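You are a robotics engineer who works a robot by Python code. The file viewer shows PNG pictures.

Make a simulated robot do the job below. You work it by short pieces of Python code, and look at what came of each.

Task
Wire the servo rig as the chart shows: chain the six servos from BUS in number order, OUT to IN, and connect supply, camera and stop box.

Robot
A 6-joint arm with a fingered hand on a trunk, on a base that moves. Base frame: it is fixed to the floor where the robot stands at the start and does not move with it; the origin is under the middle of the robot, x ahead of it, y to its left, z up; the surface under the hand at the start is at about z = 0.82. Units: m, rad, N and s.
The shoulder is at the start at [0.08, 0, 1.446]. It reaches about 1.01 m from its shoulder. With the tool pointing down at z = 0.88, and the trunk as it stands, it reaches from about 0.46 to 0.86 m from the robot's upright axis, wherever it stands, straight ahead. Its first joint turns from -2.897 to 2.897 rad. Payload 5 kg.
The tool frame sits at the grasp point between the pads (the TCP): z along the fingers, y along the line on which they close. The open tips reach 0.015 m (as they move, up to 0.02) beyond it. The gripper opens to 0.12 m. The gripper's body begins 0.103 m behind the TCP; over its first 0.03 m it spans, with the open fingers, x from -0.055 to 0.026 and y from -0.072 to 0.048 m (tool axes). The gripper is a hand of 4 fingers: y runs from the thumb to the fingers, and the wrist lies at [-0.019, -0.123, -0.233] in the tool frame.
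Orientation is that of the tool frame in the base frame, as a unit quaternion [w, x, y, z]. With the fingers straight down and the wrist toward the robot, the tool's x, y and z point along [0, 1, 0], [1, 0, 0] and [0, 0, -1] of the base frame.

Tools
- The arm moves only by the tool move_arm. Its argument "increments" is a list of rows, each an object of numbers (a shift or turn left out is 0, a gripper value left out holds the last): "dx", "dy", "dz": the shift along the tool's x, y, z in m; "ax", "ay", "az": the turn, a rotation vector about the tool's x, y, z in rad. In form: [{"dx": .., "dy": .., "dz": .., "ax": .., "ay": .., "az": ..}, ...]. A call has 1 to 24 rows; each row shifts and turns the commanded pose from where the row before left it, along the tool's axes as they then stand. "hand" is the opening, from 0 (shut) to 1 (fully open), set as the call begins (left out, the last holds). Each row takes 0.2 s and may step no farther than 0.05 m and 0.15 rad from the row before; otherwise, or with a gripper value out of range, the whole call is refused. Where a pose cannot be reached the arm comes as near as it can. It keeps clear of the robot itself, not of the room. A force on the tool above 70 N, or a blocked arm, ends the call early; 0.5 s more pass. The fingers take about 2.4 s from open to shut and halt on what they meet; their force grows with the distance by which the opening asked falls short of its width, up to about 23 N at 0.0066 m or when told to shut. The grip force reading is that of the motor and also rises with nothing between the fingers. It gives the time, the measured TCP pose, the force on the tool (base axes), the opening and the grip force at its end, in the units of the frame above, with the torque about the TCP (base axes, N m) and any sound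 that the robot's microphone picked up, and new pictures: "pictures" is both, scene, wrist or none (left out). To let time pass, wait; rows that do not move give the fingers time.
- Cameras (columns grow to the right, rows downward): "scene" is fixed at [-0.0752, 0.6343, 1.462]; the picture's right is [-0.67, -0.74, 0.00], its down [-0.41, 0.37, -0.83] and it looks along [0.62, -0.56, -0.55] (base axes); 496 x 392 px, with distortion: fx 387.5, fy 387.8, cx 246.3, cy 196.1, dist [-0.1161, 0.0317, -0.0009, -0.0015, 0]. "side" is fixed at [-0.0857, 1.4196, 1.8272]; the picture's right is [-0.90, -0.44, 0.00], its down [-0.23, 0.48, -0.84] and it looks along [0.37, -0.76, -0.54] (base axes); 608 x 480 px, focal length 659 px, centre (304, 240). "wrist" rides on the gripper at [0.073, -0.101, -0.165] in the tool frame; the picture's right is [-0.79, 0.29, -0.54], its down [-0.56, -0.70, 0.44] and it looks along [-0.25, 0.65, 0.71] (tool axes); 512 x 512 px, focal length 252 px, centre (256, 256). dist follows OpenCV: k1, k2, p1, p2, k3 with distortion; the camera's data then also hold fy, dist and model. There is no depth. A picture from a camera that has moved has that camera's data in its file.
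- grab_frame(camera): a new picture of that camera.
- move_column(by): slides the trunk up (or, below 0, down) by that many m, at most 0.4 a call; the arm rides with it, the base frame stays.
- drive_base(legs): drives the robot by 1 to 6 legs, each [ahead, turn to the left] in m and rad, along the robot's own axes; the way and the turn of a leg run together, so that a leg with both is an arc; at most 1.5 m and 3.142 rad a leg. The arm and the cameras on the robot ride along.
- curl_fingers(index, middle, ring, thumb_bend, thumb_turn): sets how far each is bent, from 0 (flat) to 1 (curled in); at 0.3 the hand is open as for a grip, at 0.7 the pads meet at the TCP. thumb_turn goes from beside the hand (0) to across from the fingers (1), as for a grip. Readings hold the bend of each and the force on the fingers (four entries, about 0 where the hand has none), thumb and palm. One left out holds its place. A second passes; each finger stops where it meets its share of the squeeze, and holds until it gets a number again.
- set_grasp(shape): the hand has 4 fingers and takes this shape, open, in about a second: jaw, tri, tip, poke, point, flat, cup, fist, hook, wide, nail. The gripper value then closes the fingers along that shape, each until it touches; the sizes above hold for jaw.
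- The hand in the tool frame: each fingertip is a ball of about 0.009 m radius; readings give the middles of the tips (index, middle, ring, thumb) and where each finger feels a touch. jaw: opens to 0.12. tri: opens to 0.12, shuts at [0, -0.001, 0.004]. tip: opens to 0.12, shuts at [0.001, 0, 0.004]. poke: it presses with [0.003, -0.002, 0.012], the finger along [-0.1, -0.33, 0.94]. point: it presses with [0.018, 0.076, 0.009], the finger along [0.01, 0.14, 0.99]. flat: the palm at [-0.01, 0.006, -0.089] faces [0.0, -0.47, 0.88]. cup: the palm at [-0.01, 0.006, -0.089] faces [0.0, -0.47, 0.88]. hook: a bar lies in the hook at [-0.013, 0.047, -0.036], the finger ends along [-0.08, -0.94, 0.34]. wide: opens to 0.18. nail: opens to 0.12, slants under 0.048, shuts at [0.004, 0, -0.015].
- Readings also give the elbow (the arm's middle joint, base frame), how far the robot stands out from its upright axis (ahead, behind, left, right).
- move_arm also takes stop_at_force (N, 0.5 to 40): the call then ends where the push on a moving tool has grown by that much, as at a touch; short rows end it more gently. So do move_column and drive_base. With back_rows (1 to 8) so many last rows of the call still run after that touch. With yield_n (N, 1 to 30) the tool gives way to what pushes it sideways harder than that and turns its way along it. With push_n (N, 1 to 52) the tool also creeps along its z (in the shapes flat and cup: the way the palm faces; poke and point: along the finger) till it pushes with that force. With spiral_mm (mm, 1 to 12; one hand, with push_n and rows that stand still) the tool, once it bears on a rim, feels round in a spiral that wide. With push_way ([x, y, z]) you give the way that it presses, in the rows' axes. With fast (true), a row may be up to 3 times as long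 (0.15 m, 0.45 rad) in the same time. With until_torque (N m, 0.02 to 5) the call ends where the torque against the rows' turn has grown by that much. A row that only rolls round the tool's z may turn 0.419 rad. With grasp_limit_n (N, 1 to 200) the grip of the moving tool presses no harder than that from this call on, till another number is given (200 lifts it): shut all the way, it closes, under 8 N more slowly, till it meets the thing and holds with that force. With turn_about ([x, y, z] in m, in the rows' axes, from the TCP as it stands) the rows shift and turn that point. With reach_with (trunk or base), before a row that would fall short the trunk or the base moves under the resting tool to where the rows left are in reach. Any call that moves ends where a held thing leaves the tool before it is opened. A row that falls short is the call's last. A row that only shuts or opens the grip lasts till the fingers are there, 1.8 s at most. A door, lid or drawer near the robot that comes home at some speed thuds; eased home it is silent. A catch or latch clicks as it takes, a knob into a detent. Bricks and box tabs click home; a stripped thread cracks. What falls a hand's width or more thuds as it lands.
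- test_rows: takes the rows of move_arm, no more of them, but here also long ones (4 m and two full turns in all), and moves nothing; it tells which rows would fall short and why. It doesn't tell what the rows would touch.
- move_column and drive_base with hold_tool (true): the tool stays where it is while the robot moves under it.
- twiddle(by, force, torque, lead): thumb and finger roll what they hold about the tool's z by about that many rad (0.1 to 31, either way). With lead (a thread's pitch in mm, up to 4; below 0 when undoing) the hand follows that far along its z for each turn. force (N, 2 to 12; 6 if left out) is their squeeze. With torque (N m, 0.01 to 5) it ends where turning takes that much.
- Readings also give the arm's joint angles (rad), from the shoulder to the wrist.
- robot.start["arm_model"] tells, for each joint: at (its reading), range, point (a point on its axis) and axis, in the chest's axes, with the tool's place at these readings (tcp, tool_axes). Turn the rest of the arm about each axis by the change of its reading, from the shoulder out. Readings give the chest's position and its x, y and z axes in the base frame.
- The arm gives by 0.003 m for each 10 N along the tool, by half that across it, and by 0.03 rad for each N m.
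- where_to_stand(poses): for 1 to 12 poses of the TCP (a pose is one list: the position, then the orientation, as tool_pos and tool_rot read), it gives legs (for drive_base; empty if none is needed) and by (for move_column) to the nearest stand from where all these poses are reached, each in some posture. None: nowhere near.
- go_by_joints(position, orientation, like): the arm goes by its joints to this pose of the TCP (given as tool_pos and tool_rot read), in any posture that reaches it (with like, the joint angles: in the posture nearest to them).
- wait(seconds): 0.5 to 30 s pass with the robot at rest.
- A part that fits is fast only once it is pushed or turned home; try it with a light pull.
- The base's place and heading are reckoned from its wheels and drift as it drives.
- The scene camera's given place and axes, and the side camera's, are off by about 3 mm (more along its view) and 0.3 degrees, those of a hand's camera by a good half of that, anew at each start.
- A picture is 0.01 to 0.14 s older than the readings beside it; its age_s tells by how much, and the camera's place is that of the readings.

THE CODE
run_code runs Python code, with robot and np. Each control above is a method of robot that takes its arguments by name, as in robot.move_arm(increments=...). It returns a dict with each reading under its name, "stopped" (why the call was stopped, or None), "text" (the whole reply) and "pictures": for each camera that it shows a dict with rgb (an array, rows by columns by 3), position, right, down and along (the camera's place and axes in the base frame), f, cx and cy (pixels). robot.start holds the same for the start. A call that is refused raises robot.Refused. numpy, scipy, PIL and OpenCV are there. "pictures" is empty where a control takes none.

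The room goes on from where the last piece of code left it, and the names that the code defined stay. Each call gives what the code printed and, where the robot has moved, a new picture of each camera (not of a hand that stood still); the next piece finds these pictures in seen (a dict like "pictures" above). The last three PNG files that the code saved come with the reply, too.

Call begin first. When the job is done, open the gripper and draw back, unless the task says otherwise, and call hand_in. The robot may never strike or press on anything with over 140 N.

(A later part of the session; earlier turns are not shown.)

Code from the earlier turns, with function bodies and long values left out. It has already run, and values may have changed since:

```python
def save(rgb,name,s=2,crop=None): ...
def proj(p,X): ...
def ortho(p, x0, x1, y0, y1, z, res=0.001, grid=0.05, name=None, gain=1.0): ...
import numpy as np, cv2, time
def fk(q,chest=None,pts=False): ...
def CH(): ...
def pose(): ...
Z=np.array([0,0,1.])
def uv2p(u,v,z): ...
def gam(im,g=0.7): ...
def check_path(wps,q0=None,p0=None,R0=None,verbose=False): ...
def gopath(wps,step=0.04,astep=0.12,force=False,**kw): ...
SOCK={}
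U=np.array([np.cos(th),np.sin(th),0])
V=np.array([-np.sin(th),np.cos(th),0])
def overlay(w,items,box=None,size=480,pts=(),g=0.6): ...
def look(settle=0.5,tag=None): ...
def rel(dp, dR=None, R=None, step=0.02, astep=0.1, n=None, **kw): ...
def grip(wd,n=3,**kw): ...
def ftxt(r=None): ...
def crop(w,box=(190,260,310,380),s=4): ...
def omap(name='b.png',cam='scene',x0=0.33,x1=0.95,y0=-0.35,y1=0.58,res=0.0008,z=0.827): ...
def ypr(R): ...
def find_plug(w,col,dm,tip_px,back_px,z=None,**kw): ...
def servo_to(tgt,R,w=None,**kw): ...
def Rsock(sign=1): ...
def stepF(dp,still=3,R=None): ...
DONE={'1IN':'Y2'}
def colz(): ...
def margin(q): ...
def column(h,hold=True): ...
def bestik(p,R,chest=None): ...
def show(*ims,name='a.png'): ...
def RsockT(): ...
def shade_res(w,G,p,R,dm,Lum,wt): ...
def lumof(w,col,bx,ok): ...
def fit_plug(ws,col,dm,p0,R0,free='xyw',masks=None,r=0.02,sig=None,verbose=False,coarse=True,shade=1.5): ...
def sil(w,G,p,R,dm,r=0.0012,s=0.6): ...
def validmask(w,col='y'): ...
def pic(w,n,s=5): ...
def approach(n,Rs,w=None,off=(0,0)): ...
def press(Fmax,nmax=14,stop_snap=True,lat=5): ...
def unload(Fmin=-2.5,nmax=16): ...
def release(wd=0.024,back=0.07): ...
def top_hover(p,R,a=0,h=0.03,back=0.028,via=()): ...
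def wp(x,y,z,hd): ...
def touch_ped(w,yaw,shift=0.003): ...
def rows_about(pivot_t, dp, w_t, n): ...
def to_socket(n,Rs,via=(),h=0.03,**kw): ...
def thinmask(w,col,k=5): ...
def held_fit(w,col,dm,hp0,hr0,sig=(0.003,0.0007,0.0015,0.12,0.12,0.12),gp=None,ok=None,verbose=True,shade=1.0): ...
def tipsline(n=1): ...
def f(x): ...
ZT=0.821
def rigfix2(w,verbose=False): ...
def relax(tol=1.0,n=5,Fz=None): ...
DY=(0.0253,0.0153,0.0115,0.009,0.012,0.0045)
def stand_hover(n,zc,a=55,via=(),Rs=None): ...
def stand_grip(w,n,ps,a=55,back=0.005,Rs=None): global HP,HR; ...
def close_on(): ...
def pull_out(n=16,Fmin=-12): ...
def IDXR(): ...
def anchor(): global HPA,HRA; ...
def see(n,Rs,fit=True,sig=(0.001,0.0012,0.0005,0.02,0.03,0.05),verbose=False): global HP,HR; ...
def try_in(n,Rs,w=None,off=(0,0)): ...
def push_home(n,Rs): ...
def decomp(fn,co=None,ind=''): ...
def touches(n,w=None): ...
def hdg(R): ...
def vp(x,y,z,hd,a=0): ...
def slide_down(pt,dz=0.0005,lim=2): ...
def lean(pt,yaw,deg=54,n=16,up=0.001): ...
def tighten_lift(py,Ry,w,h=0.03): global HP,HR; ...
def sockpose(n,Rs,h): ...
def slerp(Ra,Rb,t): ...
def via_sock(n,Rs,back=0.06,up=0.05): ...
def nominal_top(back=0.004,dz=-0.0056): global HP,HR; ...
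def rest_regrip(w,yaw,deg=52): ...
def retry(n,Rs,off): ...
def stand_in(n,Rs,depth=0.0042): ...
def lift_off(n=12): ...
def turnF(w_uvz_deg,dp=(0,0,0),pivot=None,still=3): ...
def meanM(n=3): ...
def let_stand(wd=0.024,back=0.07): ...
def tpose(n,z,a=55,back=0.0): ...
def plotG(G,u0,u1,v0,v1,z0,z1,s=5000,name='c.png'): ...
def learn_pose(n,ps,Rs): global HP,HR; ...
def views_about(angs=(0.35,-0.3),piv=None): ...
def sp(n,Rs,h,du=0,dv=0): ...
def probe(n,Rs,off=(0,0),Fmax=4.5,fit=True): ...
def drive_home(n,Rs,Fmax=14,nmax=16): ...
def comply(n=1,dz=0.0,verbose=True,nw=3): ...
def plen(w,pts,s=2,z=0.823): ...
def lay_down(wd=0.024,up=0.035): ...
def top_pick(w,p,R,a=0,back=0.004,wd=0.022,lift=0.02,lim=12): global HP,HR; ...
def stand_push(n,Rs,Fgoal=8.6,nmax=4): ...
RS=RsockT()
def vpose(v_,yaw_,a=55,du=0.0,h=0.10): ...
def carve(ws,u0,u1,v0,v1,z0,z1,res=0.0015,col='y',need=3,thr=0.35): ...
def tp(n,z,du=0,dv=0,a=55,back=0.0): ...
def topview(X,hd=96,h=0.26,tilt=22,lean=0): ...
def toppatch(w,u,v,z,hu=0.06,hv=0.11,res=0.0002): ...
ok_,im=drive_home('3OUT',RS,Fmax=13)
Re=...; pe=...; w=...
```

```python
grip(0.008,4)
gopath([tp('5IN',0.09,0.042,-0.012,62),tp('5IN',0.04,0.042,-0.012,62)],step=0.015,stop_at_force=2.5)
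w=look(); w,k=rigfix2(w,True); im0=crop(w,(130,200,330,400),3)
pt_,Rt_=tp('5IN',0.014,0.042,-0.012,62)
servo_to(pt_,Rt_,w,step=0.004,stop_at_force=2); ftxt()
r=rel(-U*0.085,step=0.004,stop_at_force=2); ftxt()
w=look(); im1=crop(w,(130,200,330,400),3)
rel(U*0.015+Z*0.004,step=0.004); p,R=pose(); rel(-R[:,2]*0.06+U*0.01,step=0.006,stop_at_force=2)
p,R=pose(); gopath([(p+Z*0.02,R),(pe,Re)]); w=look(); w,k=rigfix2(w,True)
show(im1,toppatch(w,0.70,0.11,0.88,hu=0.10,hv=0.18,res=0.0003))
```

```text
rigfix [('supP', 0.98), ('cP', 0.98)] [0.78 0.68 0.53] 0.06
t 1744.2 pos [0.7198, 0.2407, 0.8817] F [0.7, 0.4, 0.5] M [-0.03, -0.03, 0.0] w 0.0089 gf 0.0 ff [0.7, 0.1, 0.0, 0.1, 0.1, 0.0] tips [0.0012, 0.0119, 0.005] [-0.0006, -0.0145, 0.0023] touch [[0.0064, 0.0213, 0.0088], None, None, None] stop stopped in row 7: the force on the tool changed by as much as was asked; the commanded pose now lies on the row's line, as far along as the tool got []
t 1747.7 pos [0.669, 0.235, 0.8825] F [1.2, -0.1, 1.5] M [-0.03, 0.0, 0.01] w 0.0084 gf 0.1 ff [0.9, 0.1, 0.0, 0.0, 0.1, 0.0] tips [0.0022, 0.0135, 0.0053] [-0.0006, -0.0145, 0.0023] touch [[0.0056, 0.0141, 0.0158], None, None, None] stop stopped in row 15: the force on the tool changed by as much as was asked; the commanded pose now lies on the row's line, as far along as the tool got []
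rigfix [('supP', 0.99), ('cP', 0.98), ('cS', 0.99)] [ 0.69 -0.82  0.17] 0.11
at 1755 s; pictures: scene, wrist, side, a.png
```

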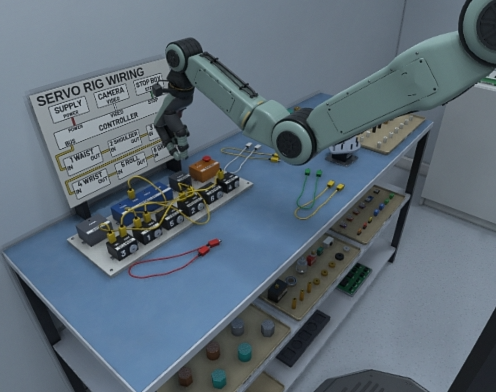

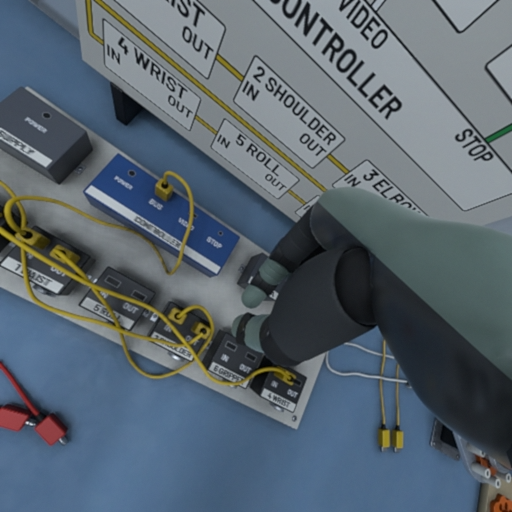

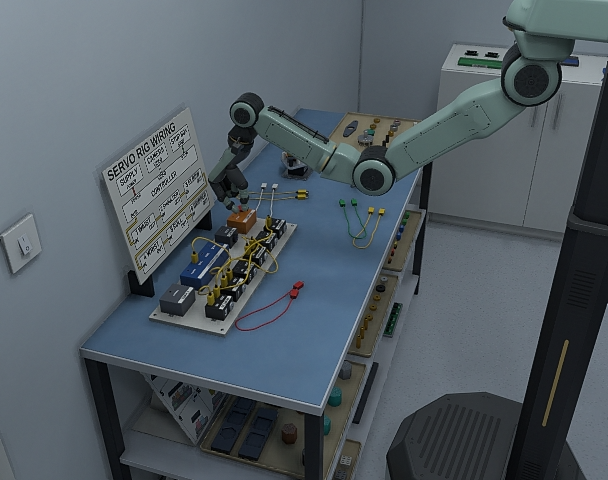

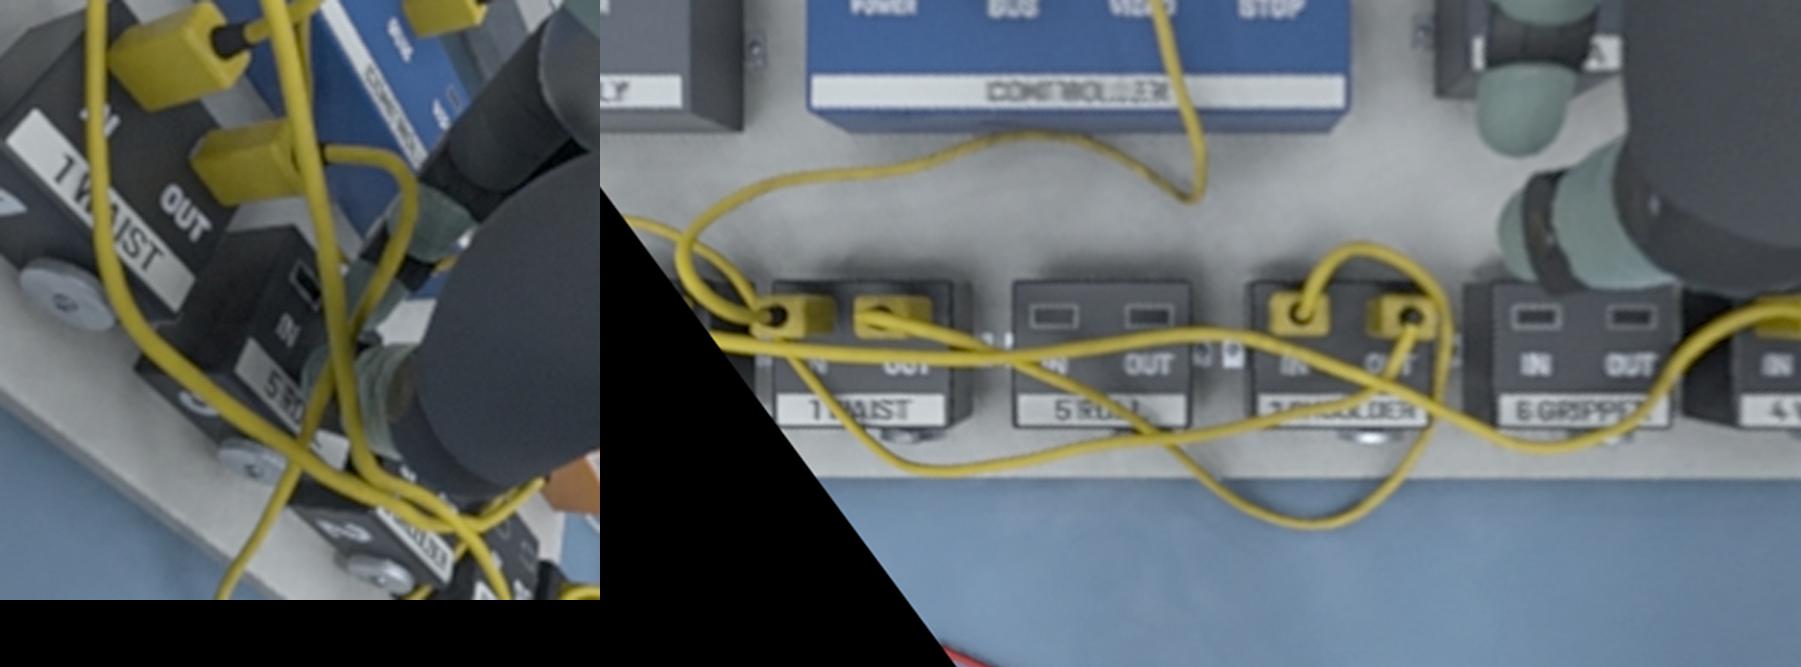

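```python
gopath([tp('5IN',0.09,0.03,-0.014,62),tp('5IN',0.04,0.027,-0.014,62)],step=0.015,stop_at_force=2.5)
w=look(); w,k=rigfix2(w,True)
pt_,Rt_=tp('5IN',0.019,0.027,-0.014,62)
servo_to(pt_,Rt_,w,step=0.004,stop_at_force=2); ftxt()
r=rel(-U*0.07,step=0.004,stop_at_force=2); ftxt()
w=look(); im1=crop(w,(130,200,330,400),3)
rel(U*0.015+Z*0.004,step=0.004); p,R=pose(); rel(-R[:,2]*0.06+U*0.02,step=0.006,stop_at_force=2)
p,R=pose(); gopath([(p+Z*0.02,R),(pe,Re)]); w=look(); w,k=rigfix2(w,True)
show(im1,toppatch(w,0.70,0.11,0.88,hu=0.10,hv=0.18,res=0.0003))
```

```text
rigfix [('5IN', 0.93), ('6OUT', 0.87), ('supP', 0.99), ('cP', 0.98)] [ 0.85  0.81 -0.1 ] 0.4
t 1763.2 pos [0.7057, 0.2368, 0.8866] F [0.2, -0.9, 0.3] M [0.01, -0.02, 0.0] w 0.0098 gf 0.0 ff [0.1, 0.1, 0.0, 0.0, 0.0, 0.0] tips [0.0019, 0.013, 0.006] [-0.0002, -0.0143, 0.0026] touch None stop None []
t 1767.2 pos [0.6369, 0.2283, 0.8876] F [0.5, -0.2, 0.7] M [0.01, 0.02, -0.01] w 0.0091 gf 0.2 ff [0.0, 0.0, 0.0, 0.0, 0.0, 0.0] tips [0.0019, 0.013, 0.006] [-0.0001, -0.0149, 0.0043] touch None stop None []
rigfix [('supP', 0.99), ('cP', 0.98), ('cS', 0.99)] [ 1.17  0.13 -0.01] 0.05
at 1774 s; pictures: scene, wrist, side, a.png
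```

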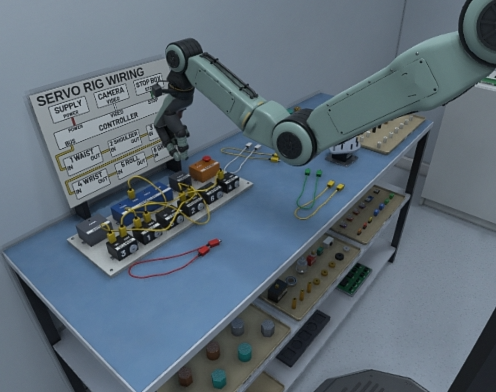

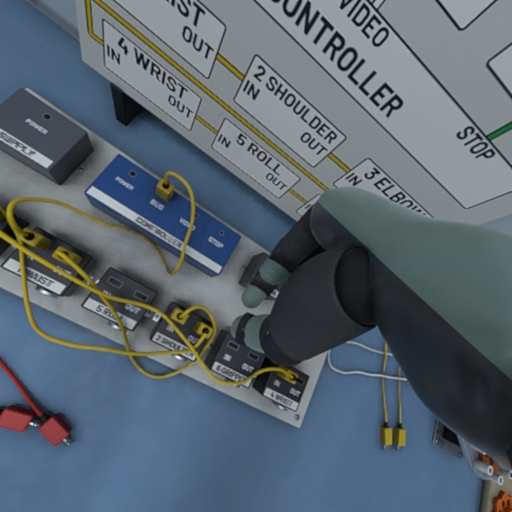

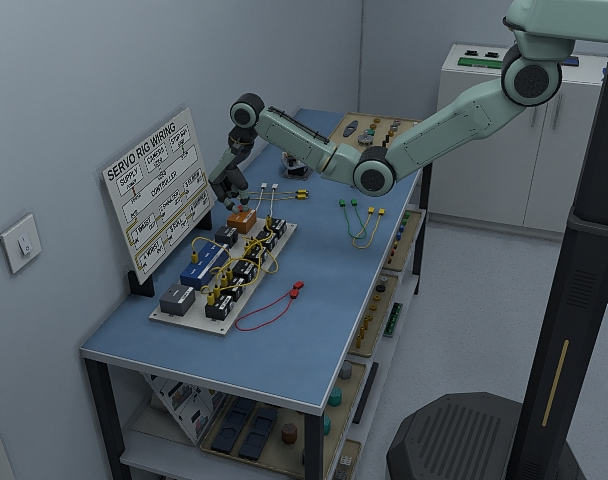

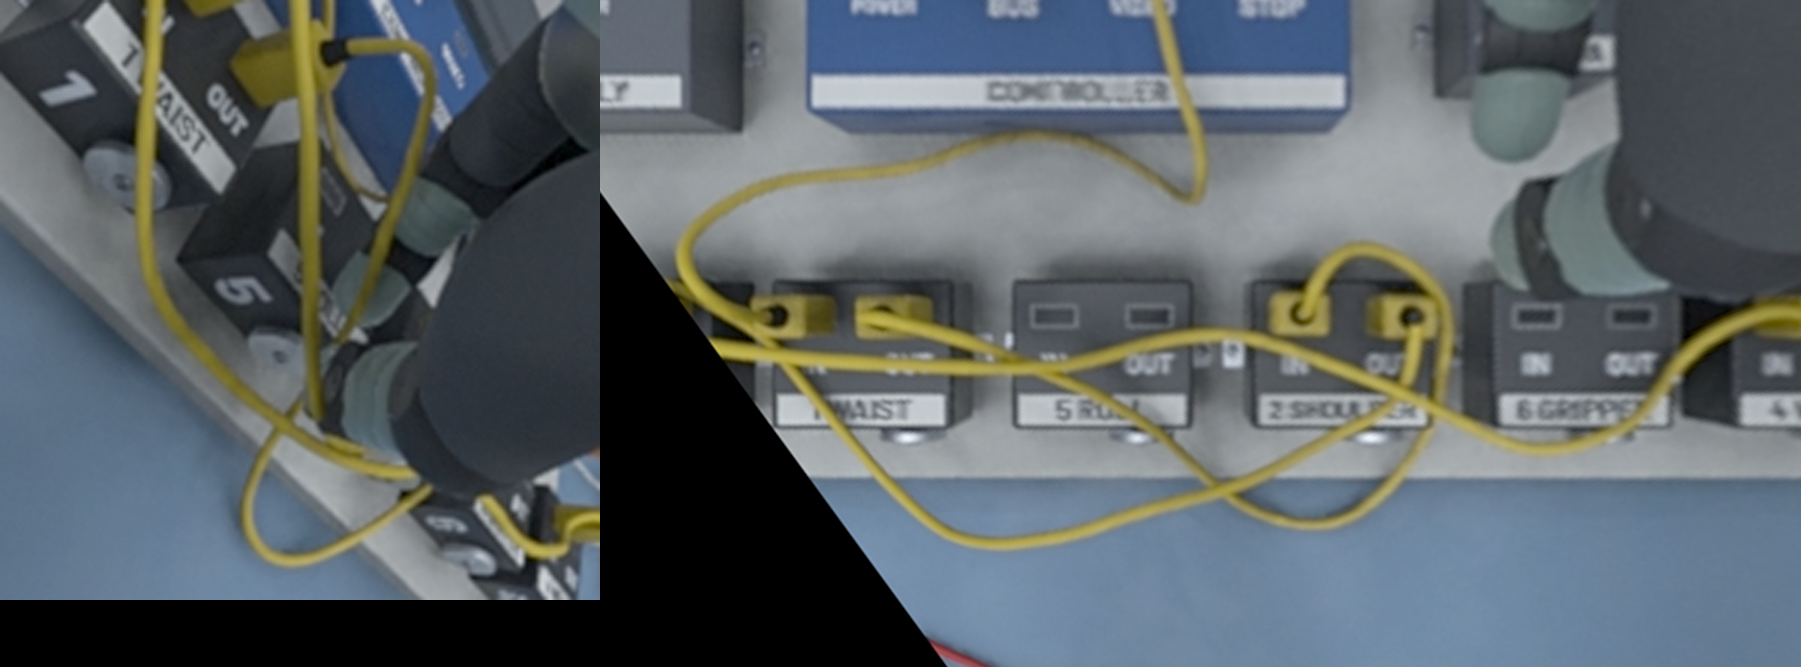

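```python
grip(0.024,2)
pe2,Re2=topview(np.array([0.80,-0.19,ZT]),hd=60,h=0.29,tilt=5); print(check_path([(pe2,Re2)]),pe2)
gopath([vp(0.68,-0.05,1.0,80),(pe2,Re2)]); w=look()
ortho(w,0.66,0.96,-0.36,-0.02,0.824,0.0003,name='b.png',gain=1.3)
```

```text
(7.896177310111924e-09, np.float64(0.23787678683294067), np.float64(1.115914591156909), array([ 0.3793,  1.0388,  0.    ,  0.5412, -0.0889, -1.028 ,  0.1687])) [ 0.8382 -0.2963  0.9378]
at 1779 s; pictures: scene, wrist, side, b.png
```

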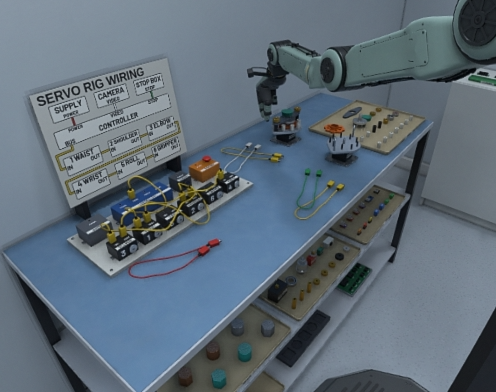

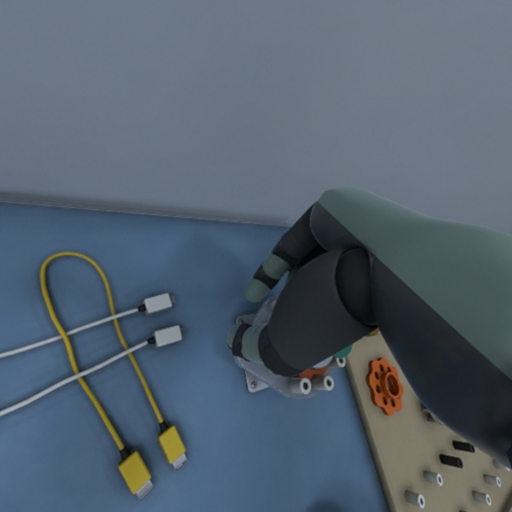

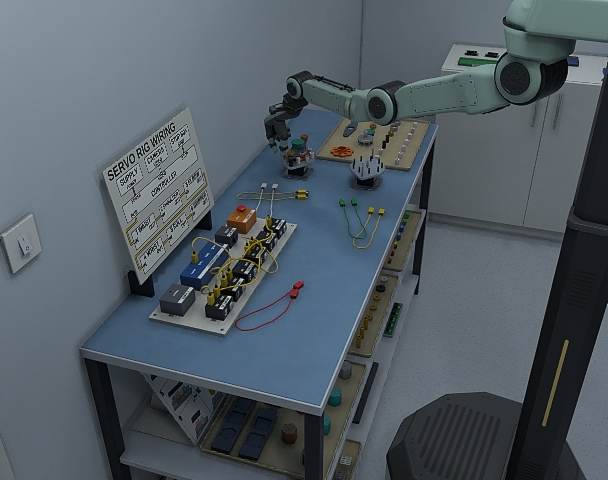

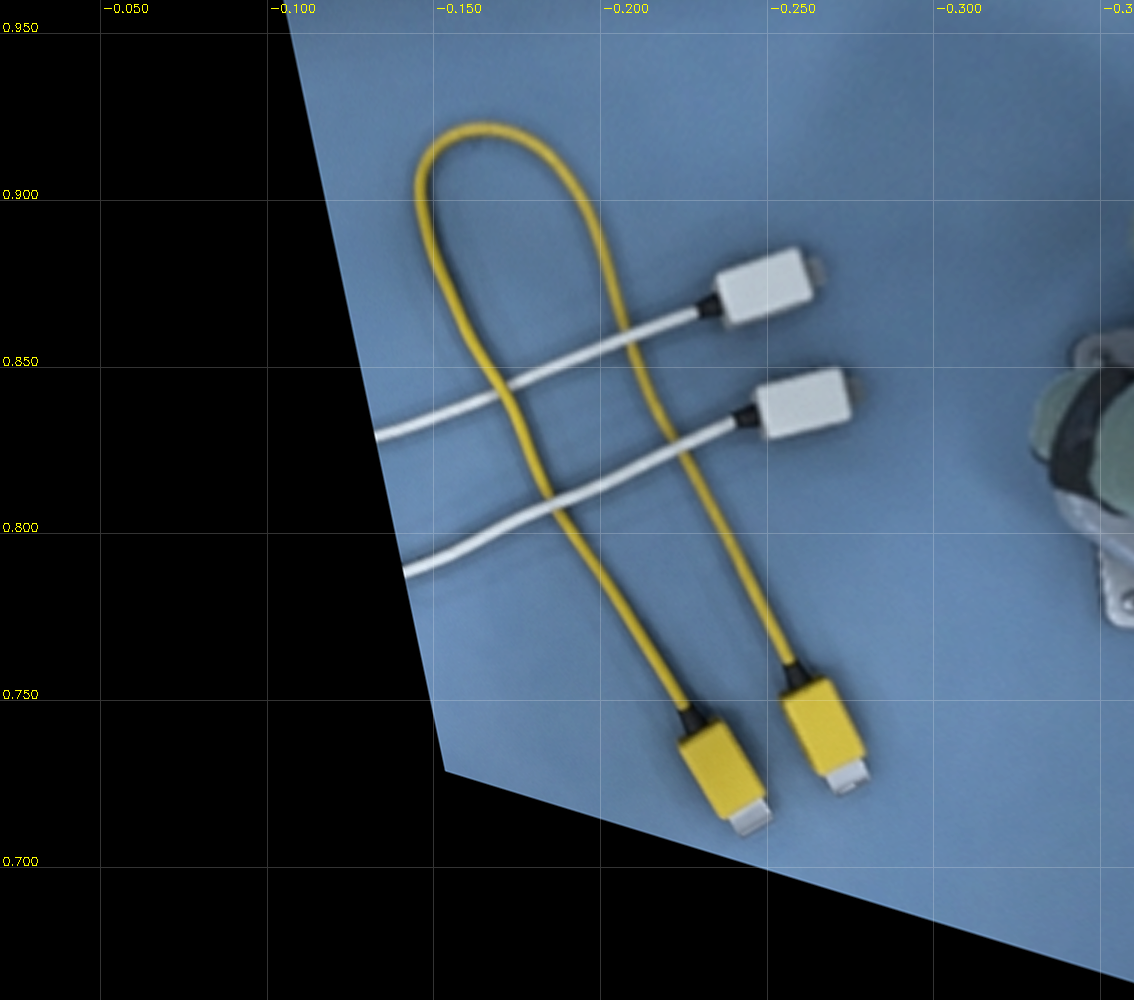

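```python
wW=w
pW1,RW1,c=find_plug(w,'w',DY,(175,300),(146,306)); print(pW1,ypr(RW1),c)
pW2,RW2,c=find_plug(w,'w',DY,(185,332),(155,339)); print(pW2,ypr(RW2),c)
show(overlay(w,[(pW1,RW1,DY),(pW2,RW2,DY)],(125,275,205,355),size=560))
gopath([vp(0.72,-0.2,0.98,60)])
for h in (-0.1,-0.15,-0.2,-0.25,-0.3,-0.35):
    c=(np.array([0,0,1.4458+h]),np.eye(3)); out=[]
    for P_,hd in ((pW1,108),(pW2,104),(pW1,90),(pW2,85)):
        q,e=bestik(*vp(P_[0],P_[1],0.831,hd),c); out.append('e=%.3f q3=%.2f q5=%.2f el=%.2f'%(e,q[3],q[5],fk(q,c,pts=True)[2][3][2]))
    print(h,' | '.join(out))
```

```text
[ 0.8729 -0.2477  0.8267] [-71.2641  -0.       0.    ] 16.432967290476984
[ 0.8384 -0.2593  0.8267] [-76.2344  -0.       0.    ] 7.227358792020424
-0.1 e=0.038 q3=0.21 q5=-0.81 el=1.20 | e=0.013 q3=0.21 q5=-0.83 el=1.20 | e=0.019 q3=0.21 q5=-0.69 el=1.20 | e=0.000 q3=0.50 q5=-0.85 el=1.14
-0.15 e=0.025 q3=0.21 q5=-0.89 el=1.17 | e=0.000 q3=0.30 q5=-0.96 el=1.15 | e=0.005 q3=0.21 q5=-0.78 el=1.17 | e=0.000 q3=0.73 q5=-1.04 el=1.08
-0.2 e=0.014 q3=0.21 q5=-0.97 el=1.15 | e=0.000 q3=0.60 q5=-1.17 el=1.08 | e=0.000 q3=0.49 q5=-1.00 el=1.10 | e=0.000 q3=0.86 q5=-1.17 el=1.03
-0.25 e=0.006 q3=0.21 q5=-1.04 el=1.13 | e=0.000 q3=0.73 q5=-1.29 el=1.03 | e=0.000 q3=0.64 q5=-1.15 el=1.05 | e=0.000 q3=0.94 q5=-1.29 el=0.99
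-0.3 e=0.001 q3=0.21 q5=-1.11 el=1.10 | e=0.000 q3=0.80 q5=-1.39 el=1.00 | e=0.000 q3=0.72 q5=-1.26 el=1.01 | e=0.000 q3=1.00 q5=-1.38 el=0.96
-0.35 e=0.000 q3=0.38 q5=-1.26 el=1.05 | e=0.000 q3=0.83 q5=-1.47 el=0.97 | e=0.000 q3=0.76 q5=-1.34 el=0.98 | e=0.000 q3=1.02 q5=-1.47 el=0.93
at 1781 s; pictures: scene, wrist, side, a.png
```

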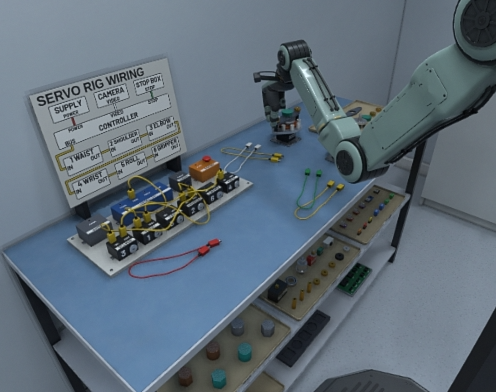

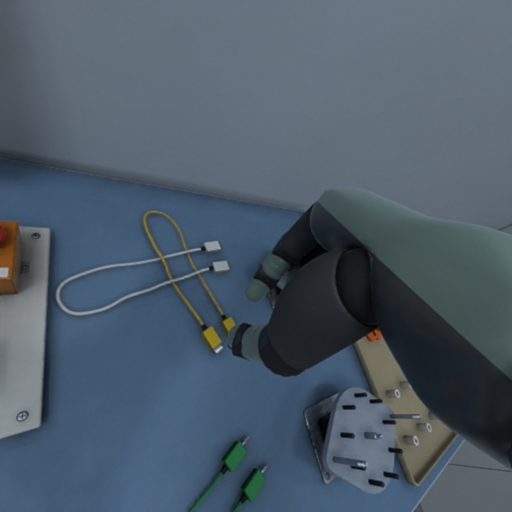

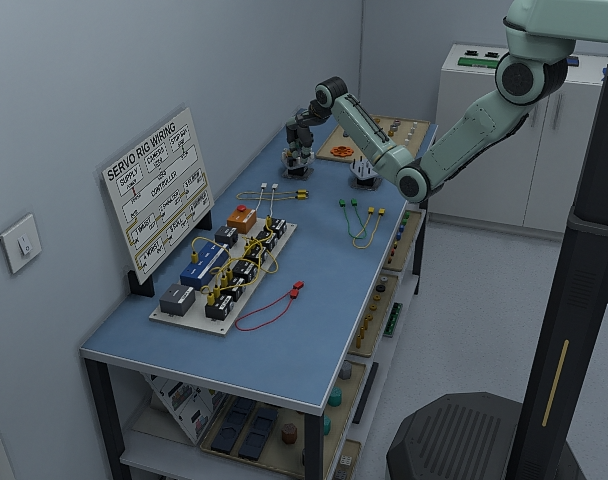

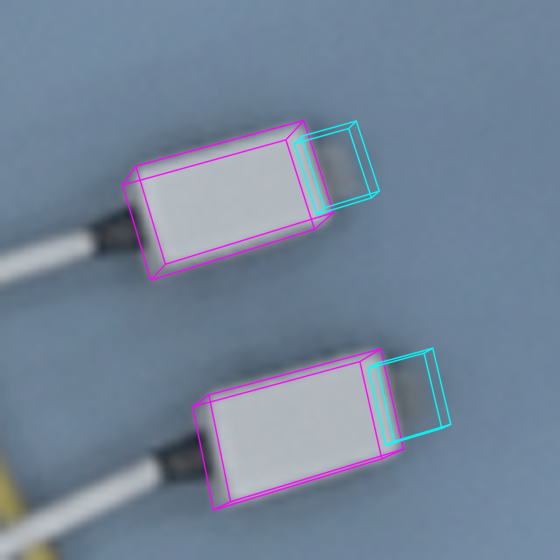

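```python
import inspect, types
fs=[k for k,v in globals().items() if isinstance(v,types.FunctionType)]
print(fs)
libs=[k for k in globals() if k.startswith('lib')]
print(libs, [len(globals()[k]) if isinstance(globals()[k],str) else None for k in libs])
w=robot.wait(seconds=0.5)
print(w['text'])
s=robot.grab_frame(camera='scene')
```

```text
['save', 'proj', 'ray', 'onz', 'tri', 'ortho', 'least_squares', 'q2R', 'R2q', 'rv', 'unit', 'fk', 'CH', 'ik', 'upd', 'pose', 'brief', 'rows_between', 'go', 'grab', 'Rz', 'snap', 'Rins', 'RinsB', 'uv2p', 'p2uv', 'patch', 'gam', 'check_path', 'gopath', 'Ryaw', 'gray', 'subpeak', 'quality', 'match_all', 'camRT', 'corr', 'BA', 'C', 'handview', 'colmask', 'raybox', 'pixrays', 'render', 'corners', 'boxof', 'overlay', 'blur', 'lm', 'f', 'Rpick', 'bestik', 'tool_of', 'look', 'settle', 'rel', 'grip', 'handmask', 'fit_lying', 'ftxt', 'crop', 'zoom', 'held', 'ovh', 'sdpoly', 'grid', 'rboxpts', 'soft', 'sil', 'chroma', 'linmask', 'rigfix', 'sockpts', 'ovs', 'validmask', 'inhand', 'omap', 'fit_plug', 'ypr', 'find_plug', 'fitdims', 'servo_to', 'fingermask', 'held_fit', 'tipsmid', 'bodymask', 'hm', 'tipof', 'Rsock', 'report', 'align', 'stepF', 'extra', 'HRrel', 'colz', 'margin', 'colchoice', 'column', 'hfit', 'pedfit', 'over_ped', 'set_on_ped', 'regrip_look', 'regrip', 'show', 'fit6', 'RsockT', 'shade_res', 'lumof', 'see', 'pic', 'approach', 'press', 'unload', 'release', 'top_hover', 'top_pick', 'wp', 'touch_ped', 'rows_about', 'tighten_lift', 'to_socket', 'thinmask', 'tipsline', 'rigfix2', 'relax', 'stand_hover', 'stand_grip', 'close_on', 'pull_out', 'IDXR', 'anchor', 'try_in', 'push_home', 'decomp', 'touches', 'hdg', 'vp', 'slide_down', 'lean', 'sockpose', 'slerp', 'via_sock', 'nominal_top', 'rest_regrip', 'lift_off', 'retry', 'stand_in', 'probe',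 'turnF', 'meanM', 'comply', 'let_stand', 'tpose', 'carve', 'plotG', 'learn_pose', 'views_about', 'sp', 'drive_home', 'plen', 'lay_down', 'stand_push', 'vpose', 'tp', 'topview', 'toppatch']
['lib', 'lib2', 'lib3', 'lib4', 'lib5', 'lib6', 'lib7', 'lib8', 'lib9', 'lib10', 'lib11', 'lib12', 'lib13', 'lib14', 'lib15', 'lib16', 'lib17', 'lib18', 'lib19', 'lib20', 'lib21', 'lib22', 'lib23', 'lib24'] [3306, 1480, 3571, 1611, 1826, 1962, 1248, 1449, 1241, 1288, 998, 1226, 3079, 2637, 2075, 1497, 202, 1602, 787, 827, 1990, 373, 1144, 754]
time: 1781.7
tool_pos: [0.7178, -0.2006, 0.9858]
tool_rot: [-0.001, 0.867, 0.499, 0.003]
contact_force: [0.3, 0.4, -0.3]
mean force: [-0.32, -0.05, -0.04]
moment: [-0.04, -0.03, 0.0]
gripper_width: 0.0232
gripper_force: 0.0
shape: tip
bend: [0.62, 0.93, 0.95, 0.62, 1.0]
finger forces: [0.0, 0.1, 0.0, 0.0, 0.1, 0.1]
fingertips: [[0.001, 0.0198, 0.005], [-0.0118, -0.004, -0.0556], [-0.0333, -0.0079, -0.0656], [-0.0003, -0.0225, 0.003]]
joint angles: [0.291, 0.534, 0.0, 1.632, -0.136, -1.531, 0.197]
elbow: [0.3134, -0.0682, 1.0592]
trunk travel left (down, up): [-0.668, 0.172]
robot x, y, heading: [0.0026, -0.0001, -0.0]
stands out: [0.771, 0.296, 0.338, 0.338]
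chest position: [-0.0002, 0.0011, 1.3894]
chest axes: [[1.0, 0.0, 0.0001], [0.0, 1.0, -0.0001], [-0.0001, 0.0001, 1.0]]
at 1782 s; pictures: scene, wrist, side
```

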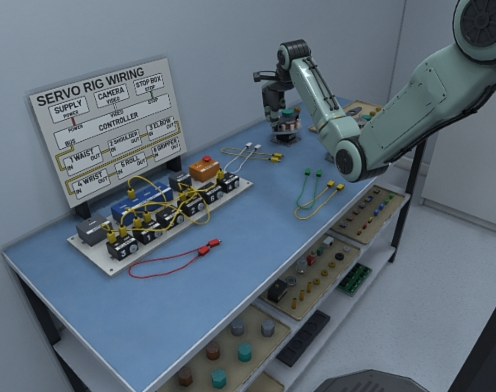

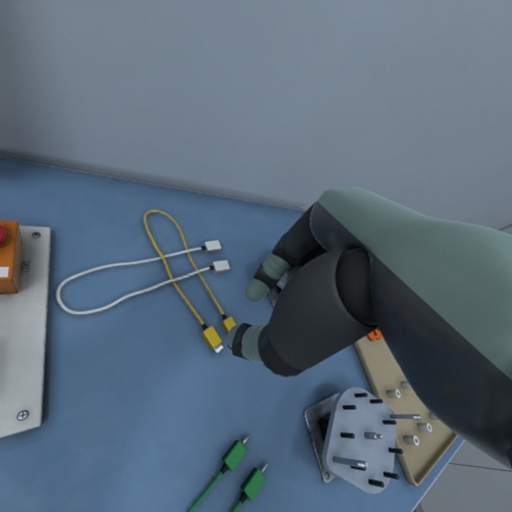

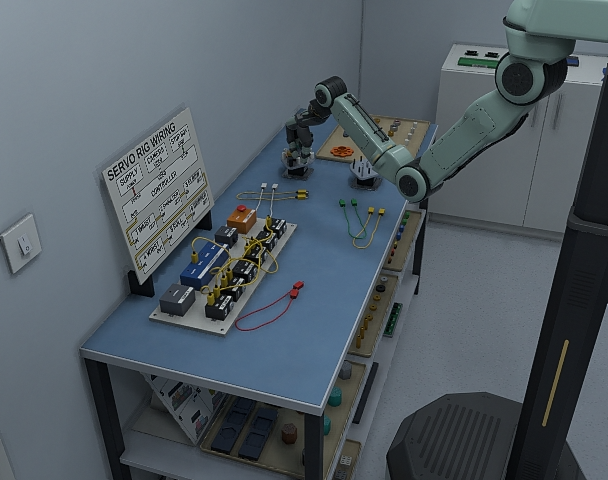

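```python
for k in ['vp','wp','sp','tp','tpose','topview','lay_down','over_ped','rest_regrip']:
    print('##',k); decomp(globals()[k])
```

```text
## vp
def vp (x, y, z, hd, a=0)
  R=Rpick(np.radians(hd),np.radians(a)); return ((np.array([x,y,z])-(R@GP)),R);
## wp
def wp (x, y, z, hd)
  R=(Rz(np.radians(hd))@HR.T); return ((np.array([x,y,z])-(R@HP)),R);
## sp
def sp (n, Rs, h, du=0, dv=0)
  _=sockpose(n,Rs,h); p=_0; R=_1; return (((p+(U*du))+(V*dv)),R);
## tp
def tp (n, z, du=0, dv=0, a=55, back=0.0)
  _=tpose(n,z,a,back); p=_0; R=_1; return (((p+(U*du))+(V*dv)),R);
## tpose
def tpose (n, z, a=55, back=0.0)
  Rt=(RsockT()@HRrel(np.radians(a)).T); return ((((SOCK[n]+(Z*z))-(Rt@GP))-(Rt[((None,None),2)]*back)),Rt);
## topview
def topview (X, hd=96, h=0.26, tilt=22, lean=0)
  R=(Rpick(np.radians(hd),np.radians(lean))@rv([np.radians(tilt),0,0])); return (((np.array(X)+(Z*h))-(R@CAMT)),R);
## lay_down
def lay_down (wd=0.024, up=0.035)
  _=pose(); p=_0; R=_1; zc=(p+(R@HP))[2]; dz=(zc-(ZT+(DM[2]/2))); if((dz>0.006))FALSE>L144; rel([0,0,-(dz-0.004)],step=0.004,stop_at_force=3); L144: settle(); rel((0, 0, -0.008),step=0.001,stop_at_force=2); _=pose(); p=_0; R=_1; c=(p+(R@HP)); Rp=(R@HR); grip(wd,4); rel([0,0,up],step=0.006); return (c,Rp);
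## over_ped
def over_ped (yaw, via=(), nail=False, h=0.025, back=0.03)
  Rt=(Rz(yaw)@HR.T); pt=(PED[0]+(Z*0.012)); gopath((list(via)+[((((pt+(Z*h))-(Rt@HP))-(Rz(yaw)[((None,None),0)]*back)),Rt)]),step=0.015,astep=0.08); w=look(); hfit(w,nail=nail); pedfit(w); return (w,overlay(w,[(held(w)+(DM)),(PED+(DY))],(165, 255, 295, 385),size=400));
## rest_regrip
def rest_regrip (w, yaw, deg=52)
  _=touch_ped(w,yaw); w=_0; pt=_1; im1=_2; slide_down(pt); _=lean(pt,yaw,deg); w=_0; py=_1; Ry=_2; im3=_3; w=tighten_lift(py,Ry,w); ftxt(); return (w,np.hstack([im1,im3,ovh(w,dm=DM,size=360,box=(205, 275, 285, 355))]));
at 1782 s; pictures: none, as the robot has not moved
```

```python
for k in ['probe','drive_home','stand_push','let_stand','learn_pose','pull_out','via_sock','lift_off','comply','pedfit','hfit','slide_down','lean','approach','press','linmask','colmask']:
    print('##',k); decomp(globals()[k])
```

```text
## probe
def probe (n, Rs, off=(0, 0), Fmax=4.5, fit=True)
  _=see(n,Rs,fit=False); w=_0; t=_1; e=_2; o=((U*off[0])+(V*off[1])); rel((np.array([-t[0],-t[1],(0.0025-t[2])])+o)); _=see(n,Rs,fit=False); w=_0; t=_1; e=_2; L226: for(range(2))>L434; k_=it; if((np.linalg.norm((t-o)[None:2])>0.0004))TRUE>L316; >L226; L316: rel((np.array([-t[0],-t[1],0])+o)); _=see(n,Rs,fit=False); w=_0; t=_1; e=_2; >L226; L434: range(2); im1=pic(w,n,4); z=(t[2]*1000); log=[]; L502: for(range(12))>L624; i=it; F=stepF((0, 0, -0.001)); z=(z-=1); log.append((z,F[2],F[0],F[1])); if((F[2]>Fmax))TRUE>L620; >L502; L620: range(12); >L628; L624: L628: ' '.join(<fn>(log())); _=see(n,Rs,fit=fit); w=_0; t=_1; e=_2; return (w,t,F,np.hstack([im1,pic(w,n,4)]));
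## drive_home
def drive_home (n, Rs, Fmax=14, nmax=16)
  log=[]; sn=False; F=np.zeros(3); L74: for(range(nmax))>L420; i=it; if((F[2]>8.0))TRUE>L162; if((np.hypot(F[0],F[1])>1.8))FALSE>L192; L162: _=comply(1,-0.0007); F=_0; sn=_1; >L270; L192: F=stepF((0, 0, -0.001)); sn=<fn>(extra()()); L270: log.append(('%.1f/%.1f'%(F[2],((S['tool_pos'][2]*1000)%100)))); if(sn)TRUE>L416; if((F[2]>Fmax))TRUE>L416; if(S['stopped'])TRUE>L416; >L74; L416: >L424; L420: range(nmax); L424: if(sn)FALSE>L486; >L488; L486: L488: 'drive'(' '.join(log),'SNAP','NO SNAP'); if(sn)TRUE>L566; _=see(n,Rs,fit=False); w=_0; t=_1; e=_2; return (False,pic(w,n,4)); L566: _=press(11,nmax=4,stop_snap=False); F=_0; _=_1; _=see(n,Rs,fit=False); w=_0; t=_1; e=_2; F=unload(Fmin=-1.8); return ((F[2]<-1.8),pic(w,n,4));
## stand_push
def stand_push (n, Rs, Fgoal=8.6, nmax=4)
  L24: for(range(nmax))>L124; i=it; _=comply(1,-0.0008); F=_0; sn=_1; if(sn)FALSE>L98; print('SNAPPED'); range(nmax); >L128; L98: if((F[2]>Fgoal))TRUE>L120; >L24; L120: >L128; L124: L128: _=see(n,Rs); w=_0; t=_1; e=_2; im=pic(w,n,4); F=unload(Fmin=-0.7); _=see(n,Rs); w=_0; t=_1; e=_2; F=relax(tol=0.7,n=4,Fz=2); return np.hstack([im,pic(w,n,4)]);
## let_stand
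def let_stand (wd=0.024, back=0.07)
  grip(wd,4); _=pose(); p=_0; R=_1; r=rel(((-R[((None,None),2)]*back)+(Z*0.008)),step=0.006,stop_at_force=2); if(r['stopped'])FALSE>L178; print('RETREAT STOPPED'); ftxt(); return None; L178: return None;
## learn_pose
def learn_pose (n, ps, Rs)
  Hs=[]; L28: for(range(2))>L176; i=it; w=look(); _=rigfix2(w,True); w=_0; k=_1; _=tool_of(w); p=_0; R=_1; Hs.append((R.T@(ps-p))); >L28; L176: range(2); print('HP old',(HP*1000).round(1),'new',(np.array(Hs)*1000).round(1).tolist(),'tips mid',(tipsmid()*1000).round(1)); HP=np.mean(Hs,0); HR=(R.T@Rs); anchor(); return w;
## pull_out
def pull_out (n=16, Fmin=-12)
  log=[]; L28: for(range(n))>L340; i=it; F=stepF((0, 0, 0.001)); log.append(('%.1f/%.1f'%(F[2],((S['tool_pos'][2]*1000)%100)))); ex=extra(); if(ex)FALSE>L226; log.append(str(ex)); L226: if((F[2]<Fmin))TRUE>L322; if((i>6))FALSE>L326; if((abs(F[2])<0.4))FALSE>L326; if((abs(Fp)<0.6))FALSE>L326; L322: range(n); >L344; L326: Fp=F[2]; >L28; L340: L344: print('pull',' '.join(log),'F',F.round(1)); return F;
## via_sock
def via_sock (n, Rs, back=0.06, up=0.05)
  _=pose(); p=_0; R=_1; _=sockpose(n,Rs,up); pe=_0; Re=_1; pe=(pe-(U*back)); pm=((p+pe)/2); pm[2]=max((p[2]+0.02),(pe[2]-0.005)); return [(pm,slerp(R,Re,0.5)),(pe,Re)];
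## lift_off
def lift_off (n=12)
  L24: for(range(n))>L82; i=it; F=stepF((0, 0, 0.0015)); if((F[2]<0.7))TRUE>L78; >L24; L78: range(n); >L86; L82: L86: stepF((0, 0, 0.002)); return None;
## comply
def comply (n=1, dz=0.0, verbose=True, nw=3)
  L24: for(range(n))>L706; i=it; _=meanM(nw); F=_0; M=_1; db=<fn>; a=[np.clip((db(M[0],0.022)*50),-2,2),np.clip((db(M[1],0.022)*50),-2,2),np.clip((db(M[2],0.012)*85),-3,3)]; dp=(((U*np.clip((db(F[0],0.4)*0.0003),-0.0007,0.0007))+(V*np.clip((db(F[1],0.4)*0.0003),-0.0007,0.0007)))+(Z*dz)); F2=turnF(a,dp); ex=extra(); if(verbose)TRUE>L532; >L24; L532: print('F',F.round(1),'M',M.round(3),'turn',np.round(a,1),'->',F2.round(1),ex); >L24; L706: range(n); return (any,<fn>(ex()));
## pedfit
def pedfit (w, extra_mask=None)
  if((COL!=PEDCOL))FALSE>L264; >L284; L264: L284: mk=fingermask(w); _=fit_plug([w],PEDCOL,DY,PED[0],PED[1],masks=[mk],coarse=False); p=_0; R=_1; c=_2; print('ped',p,ypr(R)[0].round(1),('moved %.1f mm'%(np.linalg.norm((p-PED[0]))*1000)),('cost %.0f'%c)); PED=(p,R); return None;
## hfit
def hfit (w, gp=None, sig=(0.0015, 0.0007, 0.0007, 0.06, 0.1, 0.12), nail=False, verbose=True)
  if(nail)FALSE>L20; >L40; L20: L40: ok=validmask(w); if(nail)FALSE>L120; >L130; L120: L130: _=w(COL,DM,HP,HR,sig,sig=GN,gp=GP,ok=ok,verbose=verbose); HP=_0; HR=_1; return None;
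## slide_down
def slide_down (pt, dz=0.0005, lim=2)
  upd(robot.move_arm(increments=([{}]*4),hand=0,grasp_limit_n=lim)); log=[]; L96: for(range(12))>L292; i=it; _=pose(); p=_0; R=_1; hh=((p+(R@GP))[2]-pt[2]); if((hh<(dz+0.0004)))FALSE>L186; range(12); >L296; L186: F=stepF((0, 0, -0.001)); log.append(('%.1f/%.1f'%(F[2],(hh*1000)))); if((F[2]>7))TRUE>L288; >L96; L288: >L296; L292: L296: _=pose(); p=_0; R=_1; print('slide',' '.join(log),('pinch over centre %.1f'%(((p+(R@GP))[2]-pt[2])*1000)),S['finger forces']); return None;
## lean
def lean (pt, yaw, deg=54, n=16, up=0.001)
  _=pose(); p=_0; R=_1; Rb=(R@rv([0,np.radians(deg),0])); c=(p+(R@GP)); ck=check_path([((c-(Rb@GP)),Rb)]); if((ck[0]>0.002))TRUE>L202; if((ck[2]<0.93))FALSE>L248; L202: print('LEAN not reachable',ck); L248: r=upd(robot.move_arm(increments=rows_about(GP,[0,0,up],[0,np.radians(deg),0],n))); w=look(); ftxt(); _=fit_plug([w],COL,DM,pt,Rz(yaw),free='xywp',masks=[(1-validmask(w))],coarse=False); py=_0; Ry=_1; c=_2; print('on rest',py,ypr(Ry).round(1),('cost %.0f'%c)); return (w,py,Ry,overlay(w,[(py,Ry,DM)],(205, 275, 285, 355),size=360));
## approach
def approach (n, Rs, w=None, off=(0, 0))
  if(w)NOT_N>L36; _=see(n,Rs); w=_0; t=_1; e=_2; L36: align(w,n,0.004,Rs=Rs,step=0.004,stop_at_force=3); if(S['stopped'])FALSE>L132; print('touched early'); ftxt(); L132: _=see(n,Rs); w=_0; t=_1; e=_2; o=((U*off[0])+(V*off[1])); rel((np.array([-t[0],-t[1],(0.0025-t[2])])+o)); _=see(n,Rs,fit=False); w=_0; t=_1; e=_2; if((np.linalg.norm((t-o)[None:2])>0.0005))FALSE>L530; rel((np.array([-t[0],-t[1],0])+o)); _=see(n,Rs,fit=False); w=_0; t=_1; e=_2; L530: return (w,t);
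## press
def press (Fmax, nmax=14, stop_snap=True, lat=5)
  log=[]; snap_=False; L32: for(range(nmax))>L426; i=it; F=stepF((0, 0, -0.001)); ex=extra(); log.append(('%.1f/%.1f'%(F[2],((S['tool_pos'][2]*1000)%100)))); if(ex)FALSE>L230; log.append(str(ex)); L230: if(<fn>(ex()))FALSE>L280; snap_=True; L280: if((F[2]>Fmax))TRUE>L422; if((np.hypot(F[0],F[1])>lat))TRUE>L422; if(snap_)FALSE>L390; if(stop_snap)TRUE>L422; L390: if(S['stopped'])TRUE>L422; >L32; L422: >L430; L426: range(nmax); L430: print('press',' '.join(log),'F',F.round(1)); return (F,snap_);
## linmask
def linmask (rgb, col)
  c=chroma(rgb,col); k=np.ones((5, 5),np.uint8); hi=cv2.dilate(c,k); lo=cv2.erode(c,k); hard=colmask(rgb,col); fr=((c-lo)/np.maximum((hi-lo),1)); edge=((cv2.dilate(hard,k)>0.8)&(cv2.erode(hard,k)<0.2)); return np.where(edge,np.where((cv2.erode(hard,np.ones((3, 3),np.uint8))>0.9),1,fr),hard).astype(np.float32);
## colmask
def colmask (rgb, col)
  f=rgb.astype(np.float32); B=f[(Ellipsis, 2)]; G=f[(Ellipsis, 1)]; R=f[(Ellipsis, 0)]; if((col=='y'))FALSE>L226; a=np.minimum(R,G); y=((a-B)/((a+B)+15)); return np.clip(((y-0.02)/0.26),0,1); L226: if((col=='r'))FALSE>L362; a=np.maximum(G,B); y=((R-a)/((R+a)+15)); return np.clip(((y-0.0)/0.3),0,1); L362: if((col=='g'))FALSE>L578; a=np.maximum(R,B); y=((G-a)/((G+a)+15)); return (np.clip(((y-0.0)/0.14),0,1)*np.clip(((((G-R)/((G+R)+10))-0.15)/0.1),0,1)); L578: if((col=='w'))FALSE>L718; return (np.clip((((R/(B+1))-0.68)/0.14),0,1)*np.clip(((R-45)/20),0,1)); L718: return None;
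at 1782 s; pictures: none, as the robot has not moved
```

```python
omap('b.png',cam='scene')
```

```text
at 1782 s; pictures: b.png
```

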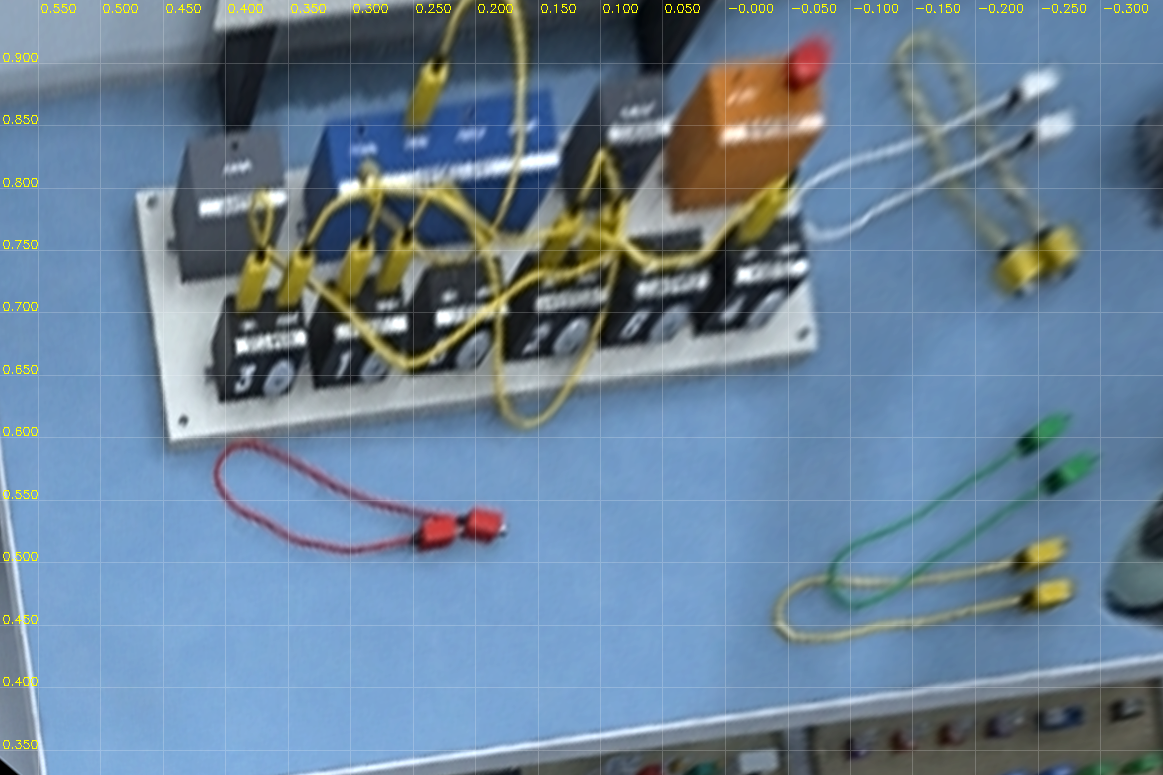

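```python
cp,cR=CH()
np.set_printoptions(suppress=True,linewidth=160)
for (x,y) in [(0.47,-0.26),(0.47,-0.12),(0.53,0.0),(0.53,0.19)]:
    for h in (0.06,-0.06):
        c=(np.array([cp[0],cp[1],1.4458+h]),cR); o=[]
        for hd in range(-120,241,30):
            p,R=vp(x,y,0.84,hd); q,e=bestik(p,R,c); el=fk(q,c,pts=True)[2][3]
            o.append('%d:%.1f(%.1f)'%(hd,margin(q)-e*30-max(0,0.95-el[2])*5,q[6]))
        print(x,y,h,' '.join(o))
print(U,V,SOCK['5IN'],SOCK['4OUT'],SOCK['6IN'],SOCK['5OUT'])
```

```text
0.47 -0.26 0.06 -120:-0.9(3.0) -90:0.0(2.7) -60:0.1(2.2) -30:0.3(1.7) 0:0.3(1.3) 30:0.2(0.6) 60:0.2(-0.2) 90:0.3(-0.9) 120:0.5(-1.4) 150:0.3(-1.9) 180:0.2(-2.3) 210:0.1(-2.7) 240:-0.9(3.0)
0.47 -0.26 -0.06 -120:-2.2(3.0) -90:-2.3(2.7) -60:-1.7(2.0) -30:0.0(1.5) 0:0.3(1.1) 30:0.2(0.5) 60:0.2(-0.1) 90:0.3(-0.7) 120:0.3(-1.2) 150:0.0(-1.6) 180:-1.6(-2.1) 210:-1.9(-2.7) 240:-2.2(3.0)
0.47 -0.12 0.06 -120:-0.7(-2.9) -90:-0.9(2.9) -60:-0.4(2.4) -30:0.1(2.0) 0:0.3(1.5) 30:0.1(1.0) 60:0.0(0.3) 90:0.1(-0.6) 120:0.2(-1.2) 150:0.4(-1.6) 180:0.1(-2.0) 210:-0.1(-2.5) 240:-0.7(-2.9)
0.47 -0.12 -0.06 -120:-3.2(-2.9) -90:-3.5(3.0) -60:-3.2(2.3) -30:-1.3(1.8) 0:0.1(1.3) 30:0.1(0.9) 60:0.1(0.2) 90:0.1(-0.4) 120:0.3(-1.0) 150:0.1(-1.4) 180:-1.3(-1.8) 210:-3.0(-2.3) 240:-3.2(-2.9)
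0.53 0.0 0.06 -120:0.0(-2.7) -90:-0.8(-3.0) -60:-0.2(2.7) -30:0.1(2.2) 0:0.3(1.8) 30:0.3(1.3) 60:0.2(0.7) 90:0.1(-0.1) 120:0.2(-0.8) 150:0.4(-1.4) 180:0.3(-1.8) 210:0.1(-2.2) 240:0.0(-2.7)
0.53 0.0 -0.06 -120:-2.3(-2.7) -90:-2.5(-3.0) -60:-2.7(2.8) -30:-2.1(2.1) 0:-0.1(1.6) 30:0.3(1.1) 60:0.2(0.6) 90:0.2(-0.1) 120:0.3(-0.7) 150:0.3(-1.2) 180:0.0(-1.6) 210:-1.7(-2.0) 240:-2.3(-2.7)
0.53 0.19 0.06 -120:0.2(-2.4) -90:0.1(-2.8) -60:-0.5(3.0) -30:0.1(2.6) 0:0.2(2.1) 30:0.4(1.7) 60:0.3(1.2) 90:0.2(0.6) 120:0.3(-0.3) 150:0.4(-1.0) 180:0.5(-1.5) 210:0.3(-1.9) 240:0.2(-2.4)
0.53 0.19 -0.06 -120:-1.3(-2.2) -90:-1.5(-2.8) -60:-1.7(3.0) -30:-2.0(2.6) 0:-1.3(2.0) 30:0.1(1.5) 60:0.4(1.0) 90:0.3(0.4) 120:0.3(-0.2) 150:0.4(-0.8) 180:0.3(-1.3) 210:0.0(-1.7) 240:-1.3(-2.2)
[0.9914 0.1309 0.    ] [-0.1309  0.9914  0.    ] [0.6788 0.2466 0.8644] [ 0.7125 -0.0096  0.8644] [0.6986 0.0956 0.8644] [0.6827 0.2167 0.8644]
at 1782 s; pictures: none, as the robot has not moved
```

```python
DM=DY; RS=Rsock(); COL='y'; GLIM=14
gopath([vp(0.62,-0.18,0.98,80)],step=0.03)
column(0.06)
gopath([vp(0.50,-0.20,0.93,95),vp(0.47,-0.25,0.89,99)],step=0.03)
w=look(); save(w['rgb'],'a.png',s=2); print(proj(w,np.array([0.47,-0.26,0.83])),proj(w,np.array([0.505,-0.255,0.83])))
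```

```text
[224.4611 335.1159] [237.1507 305.3382]
at 1788 s; pictures: scene, wrist, side, a.png
```

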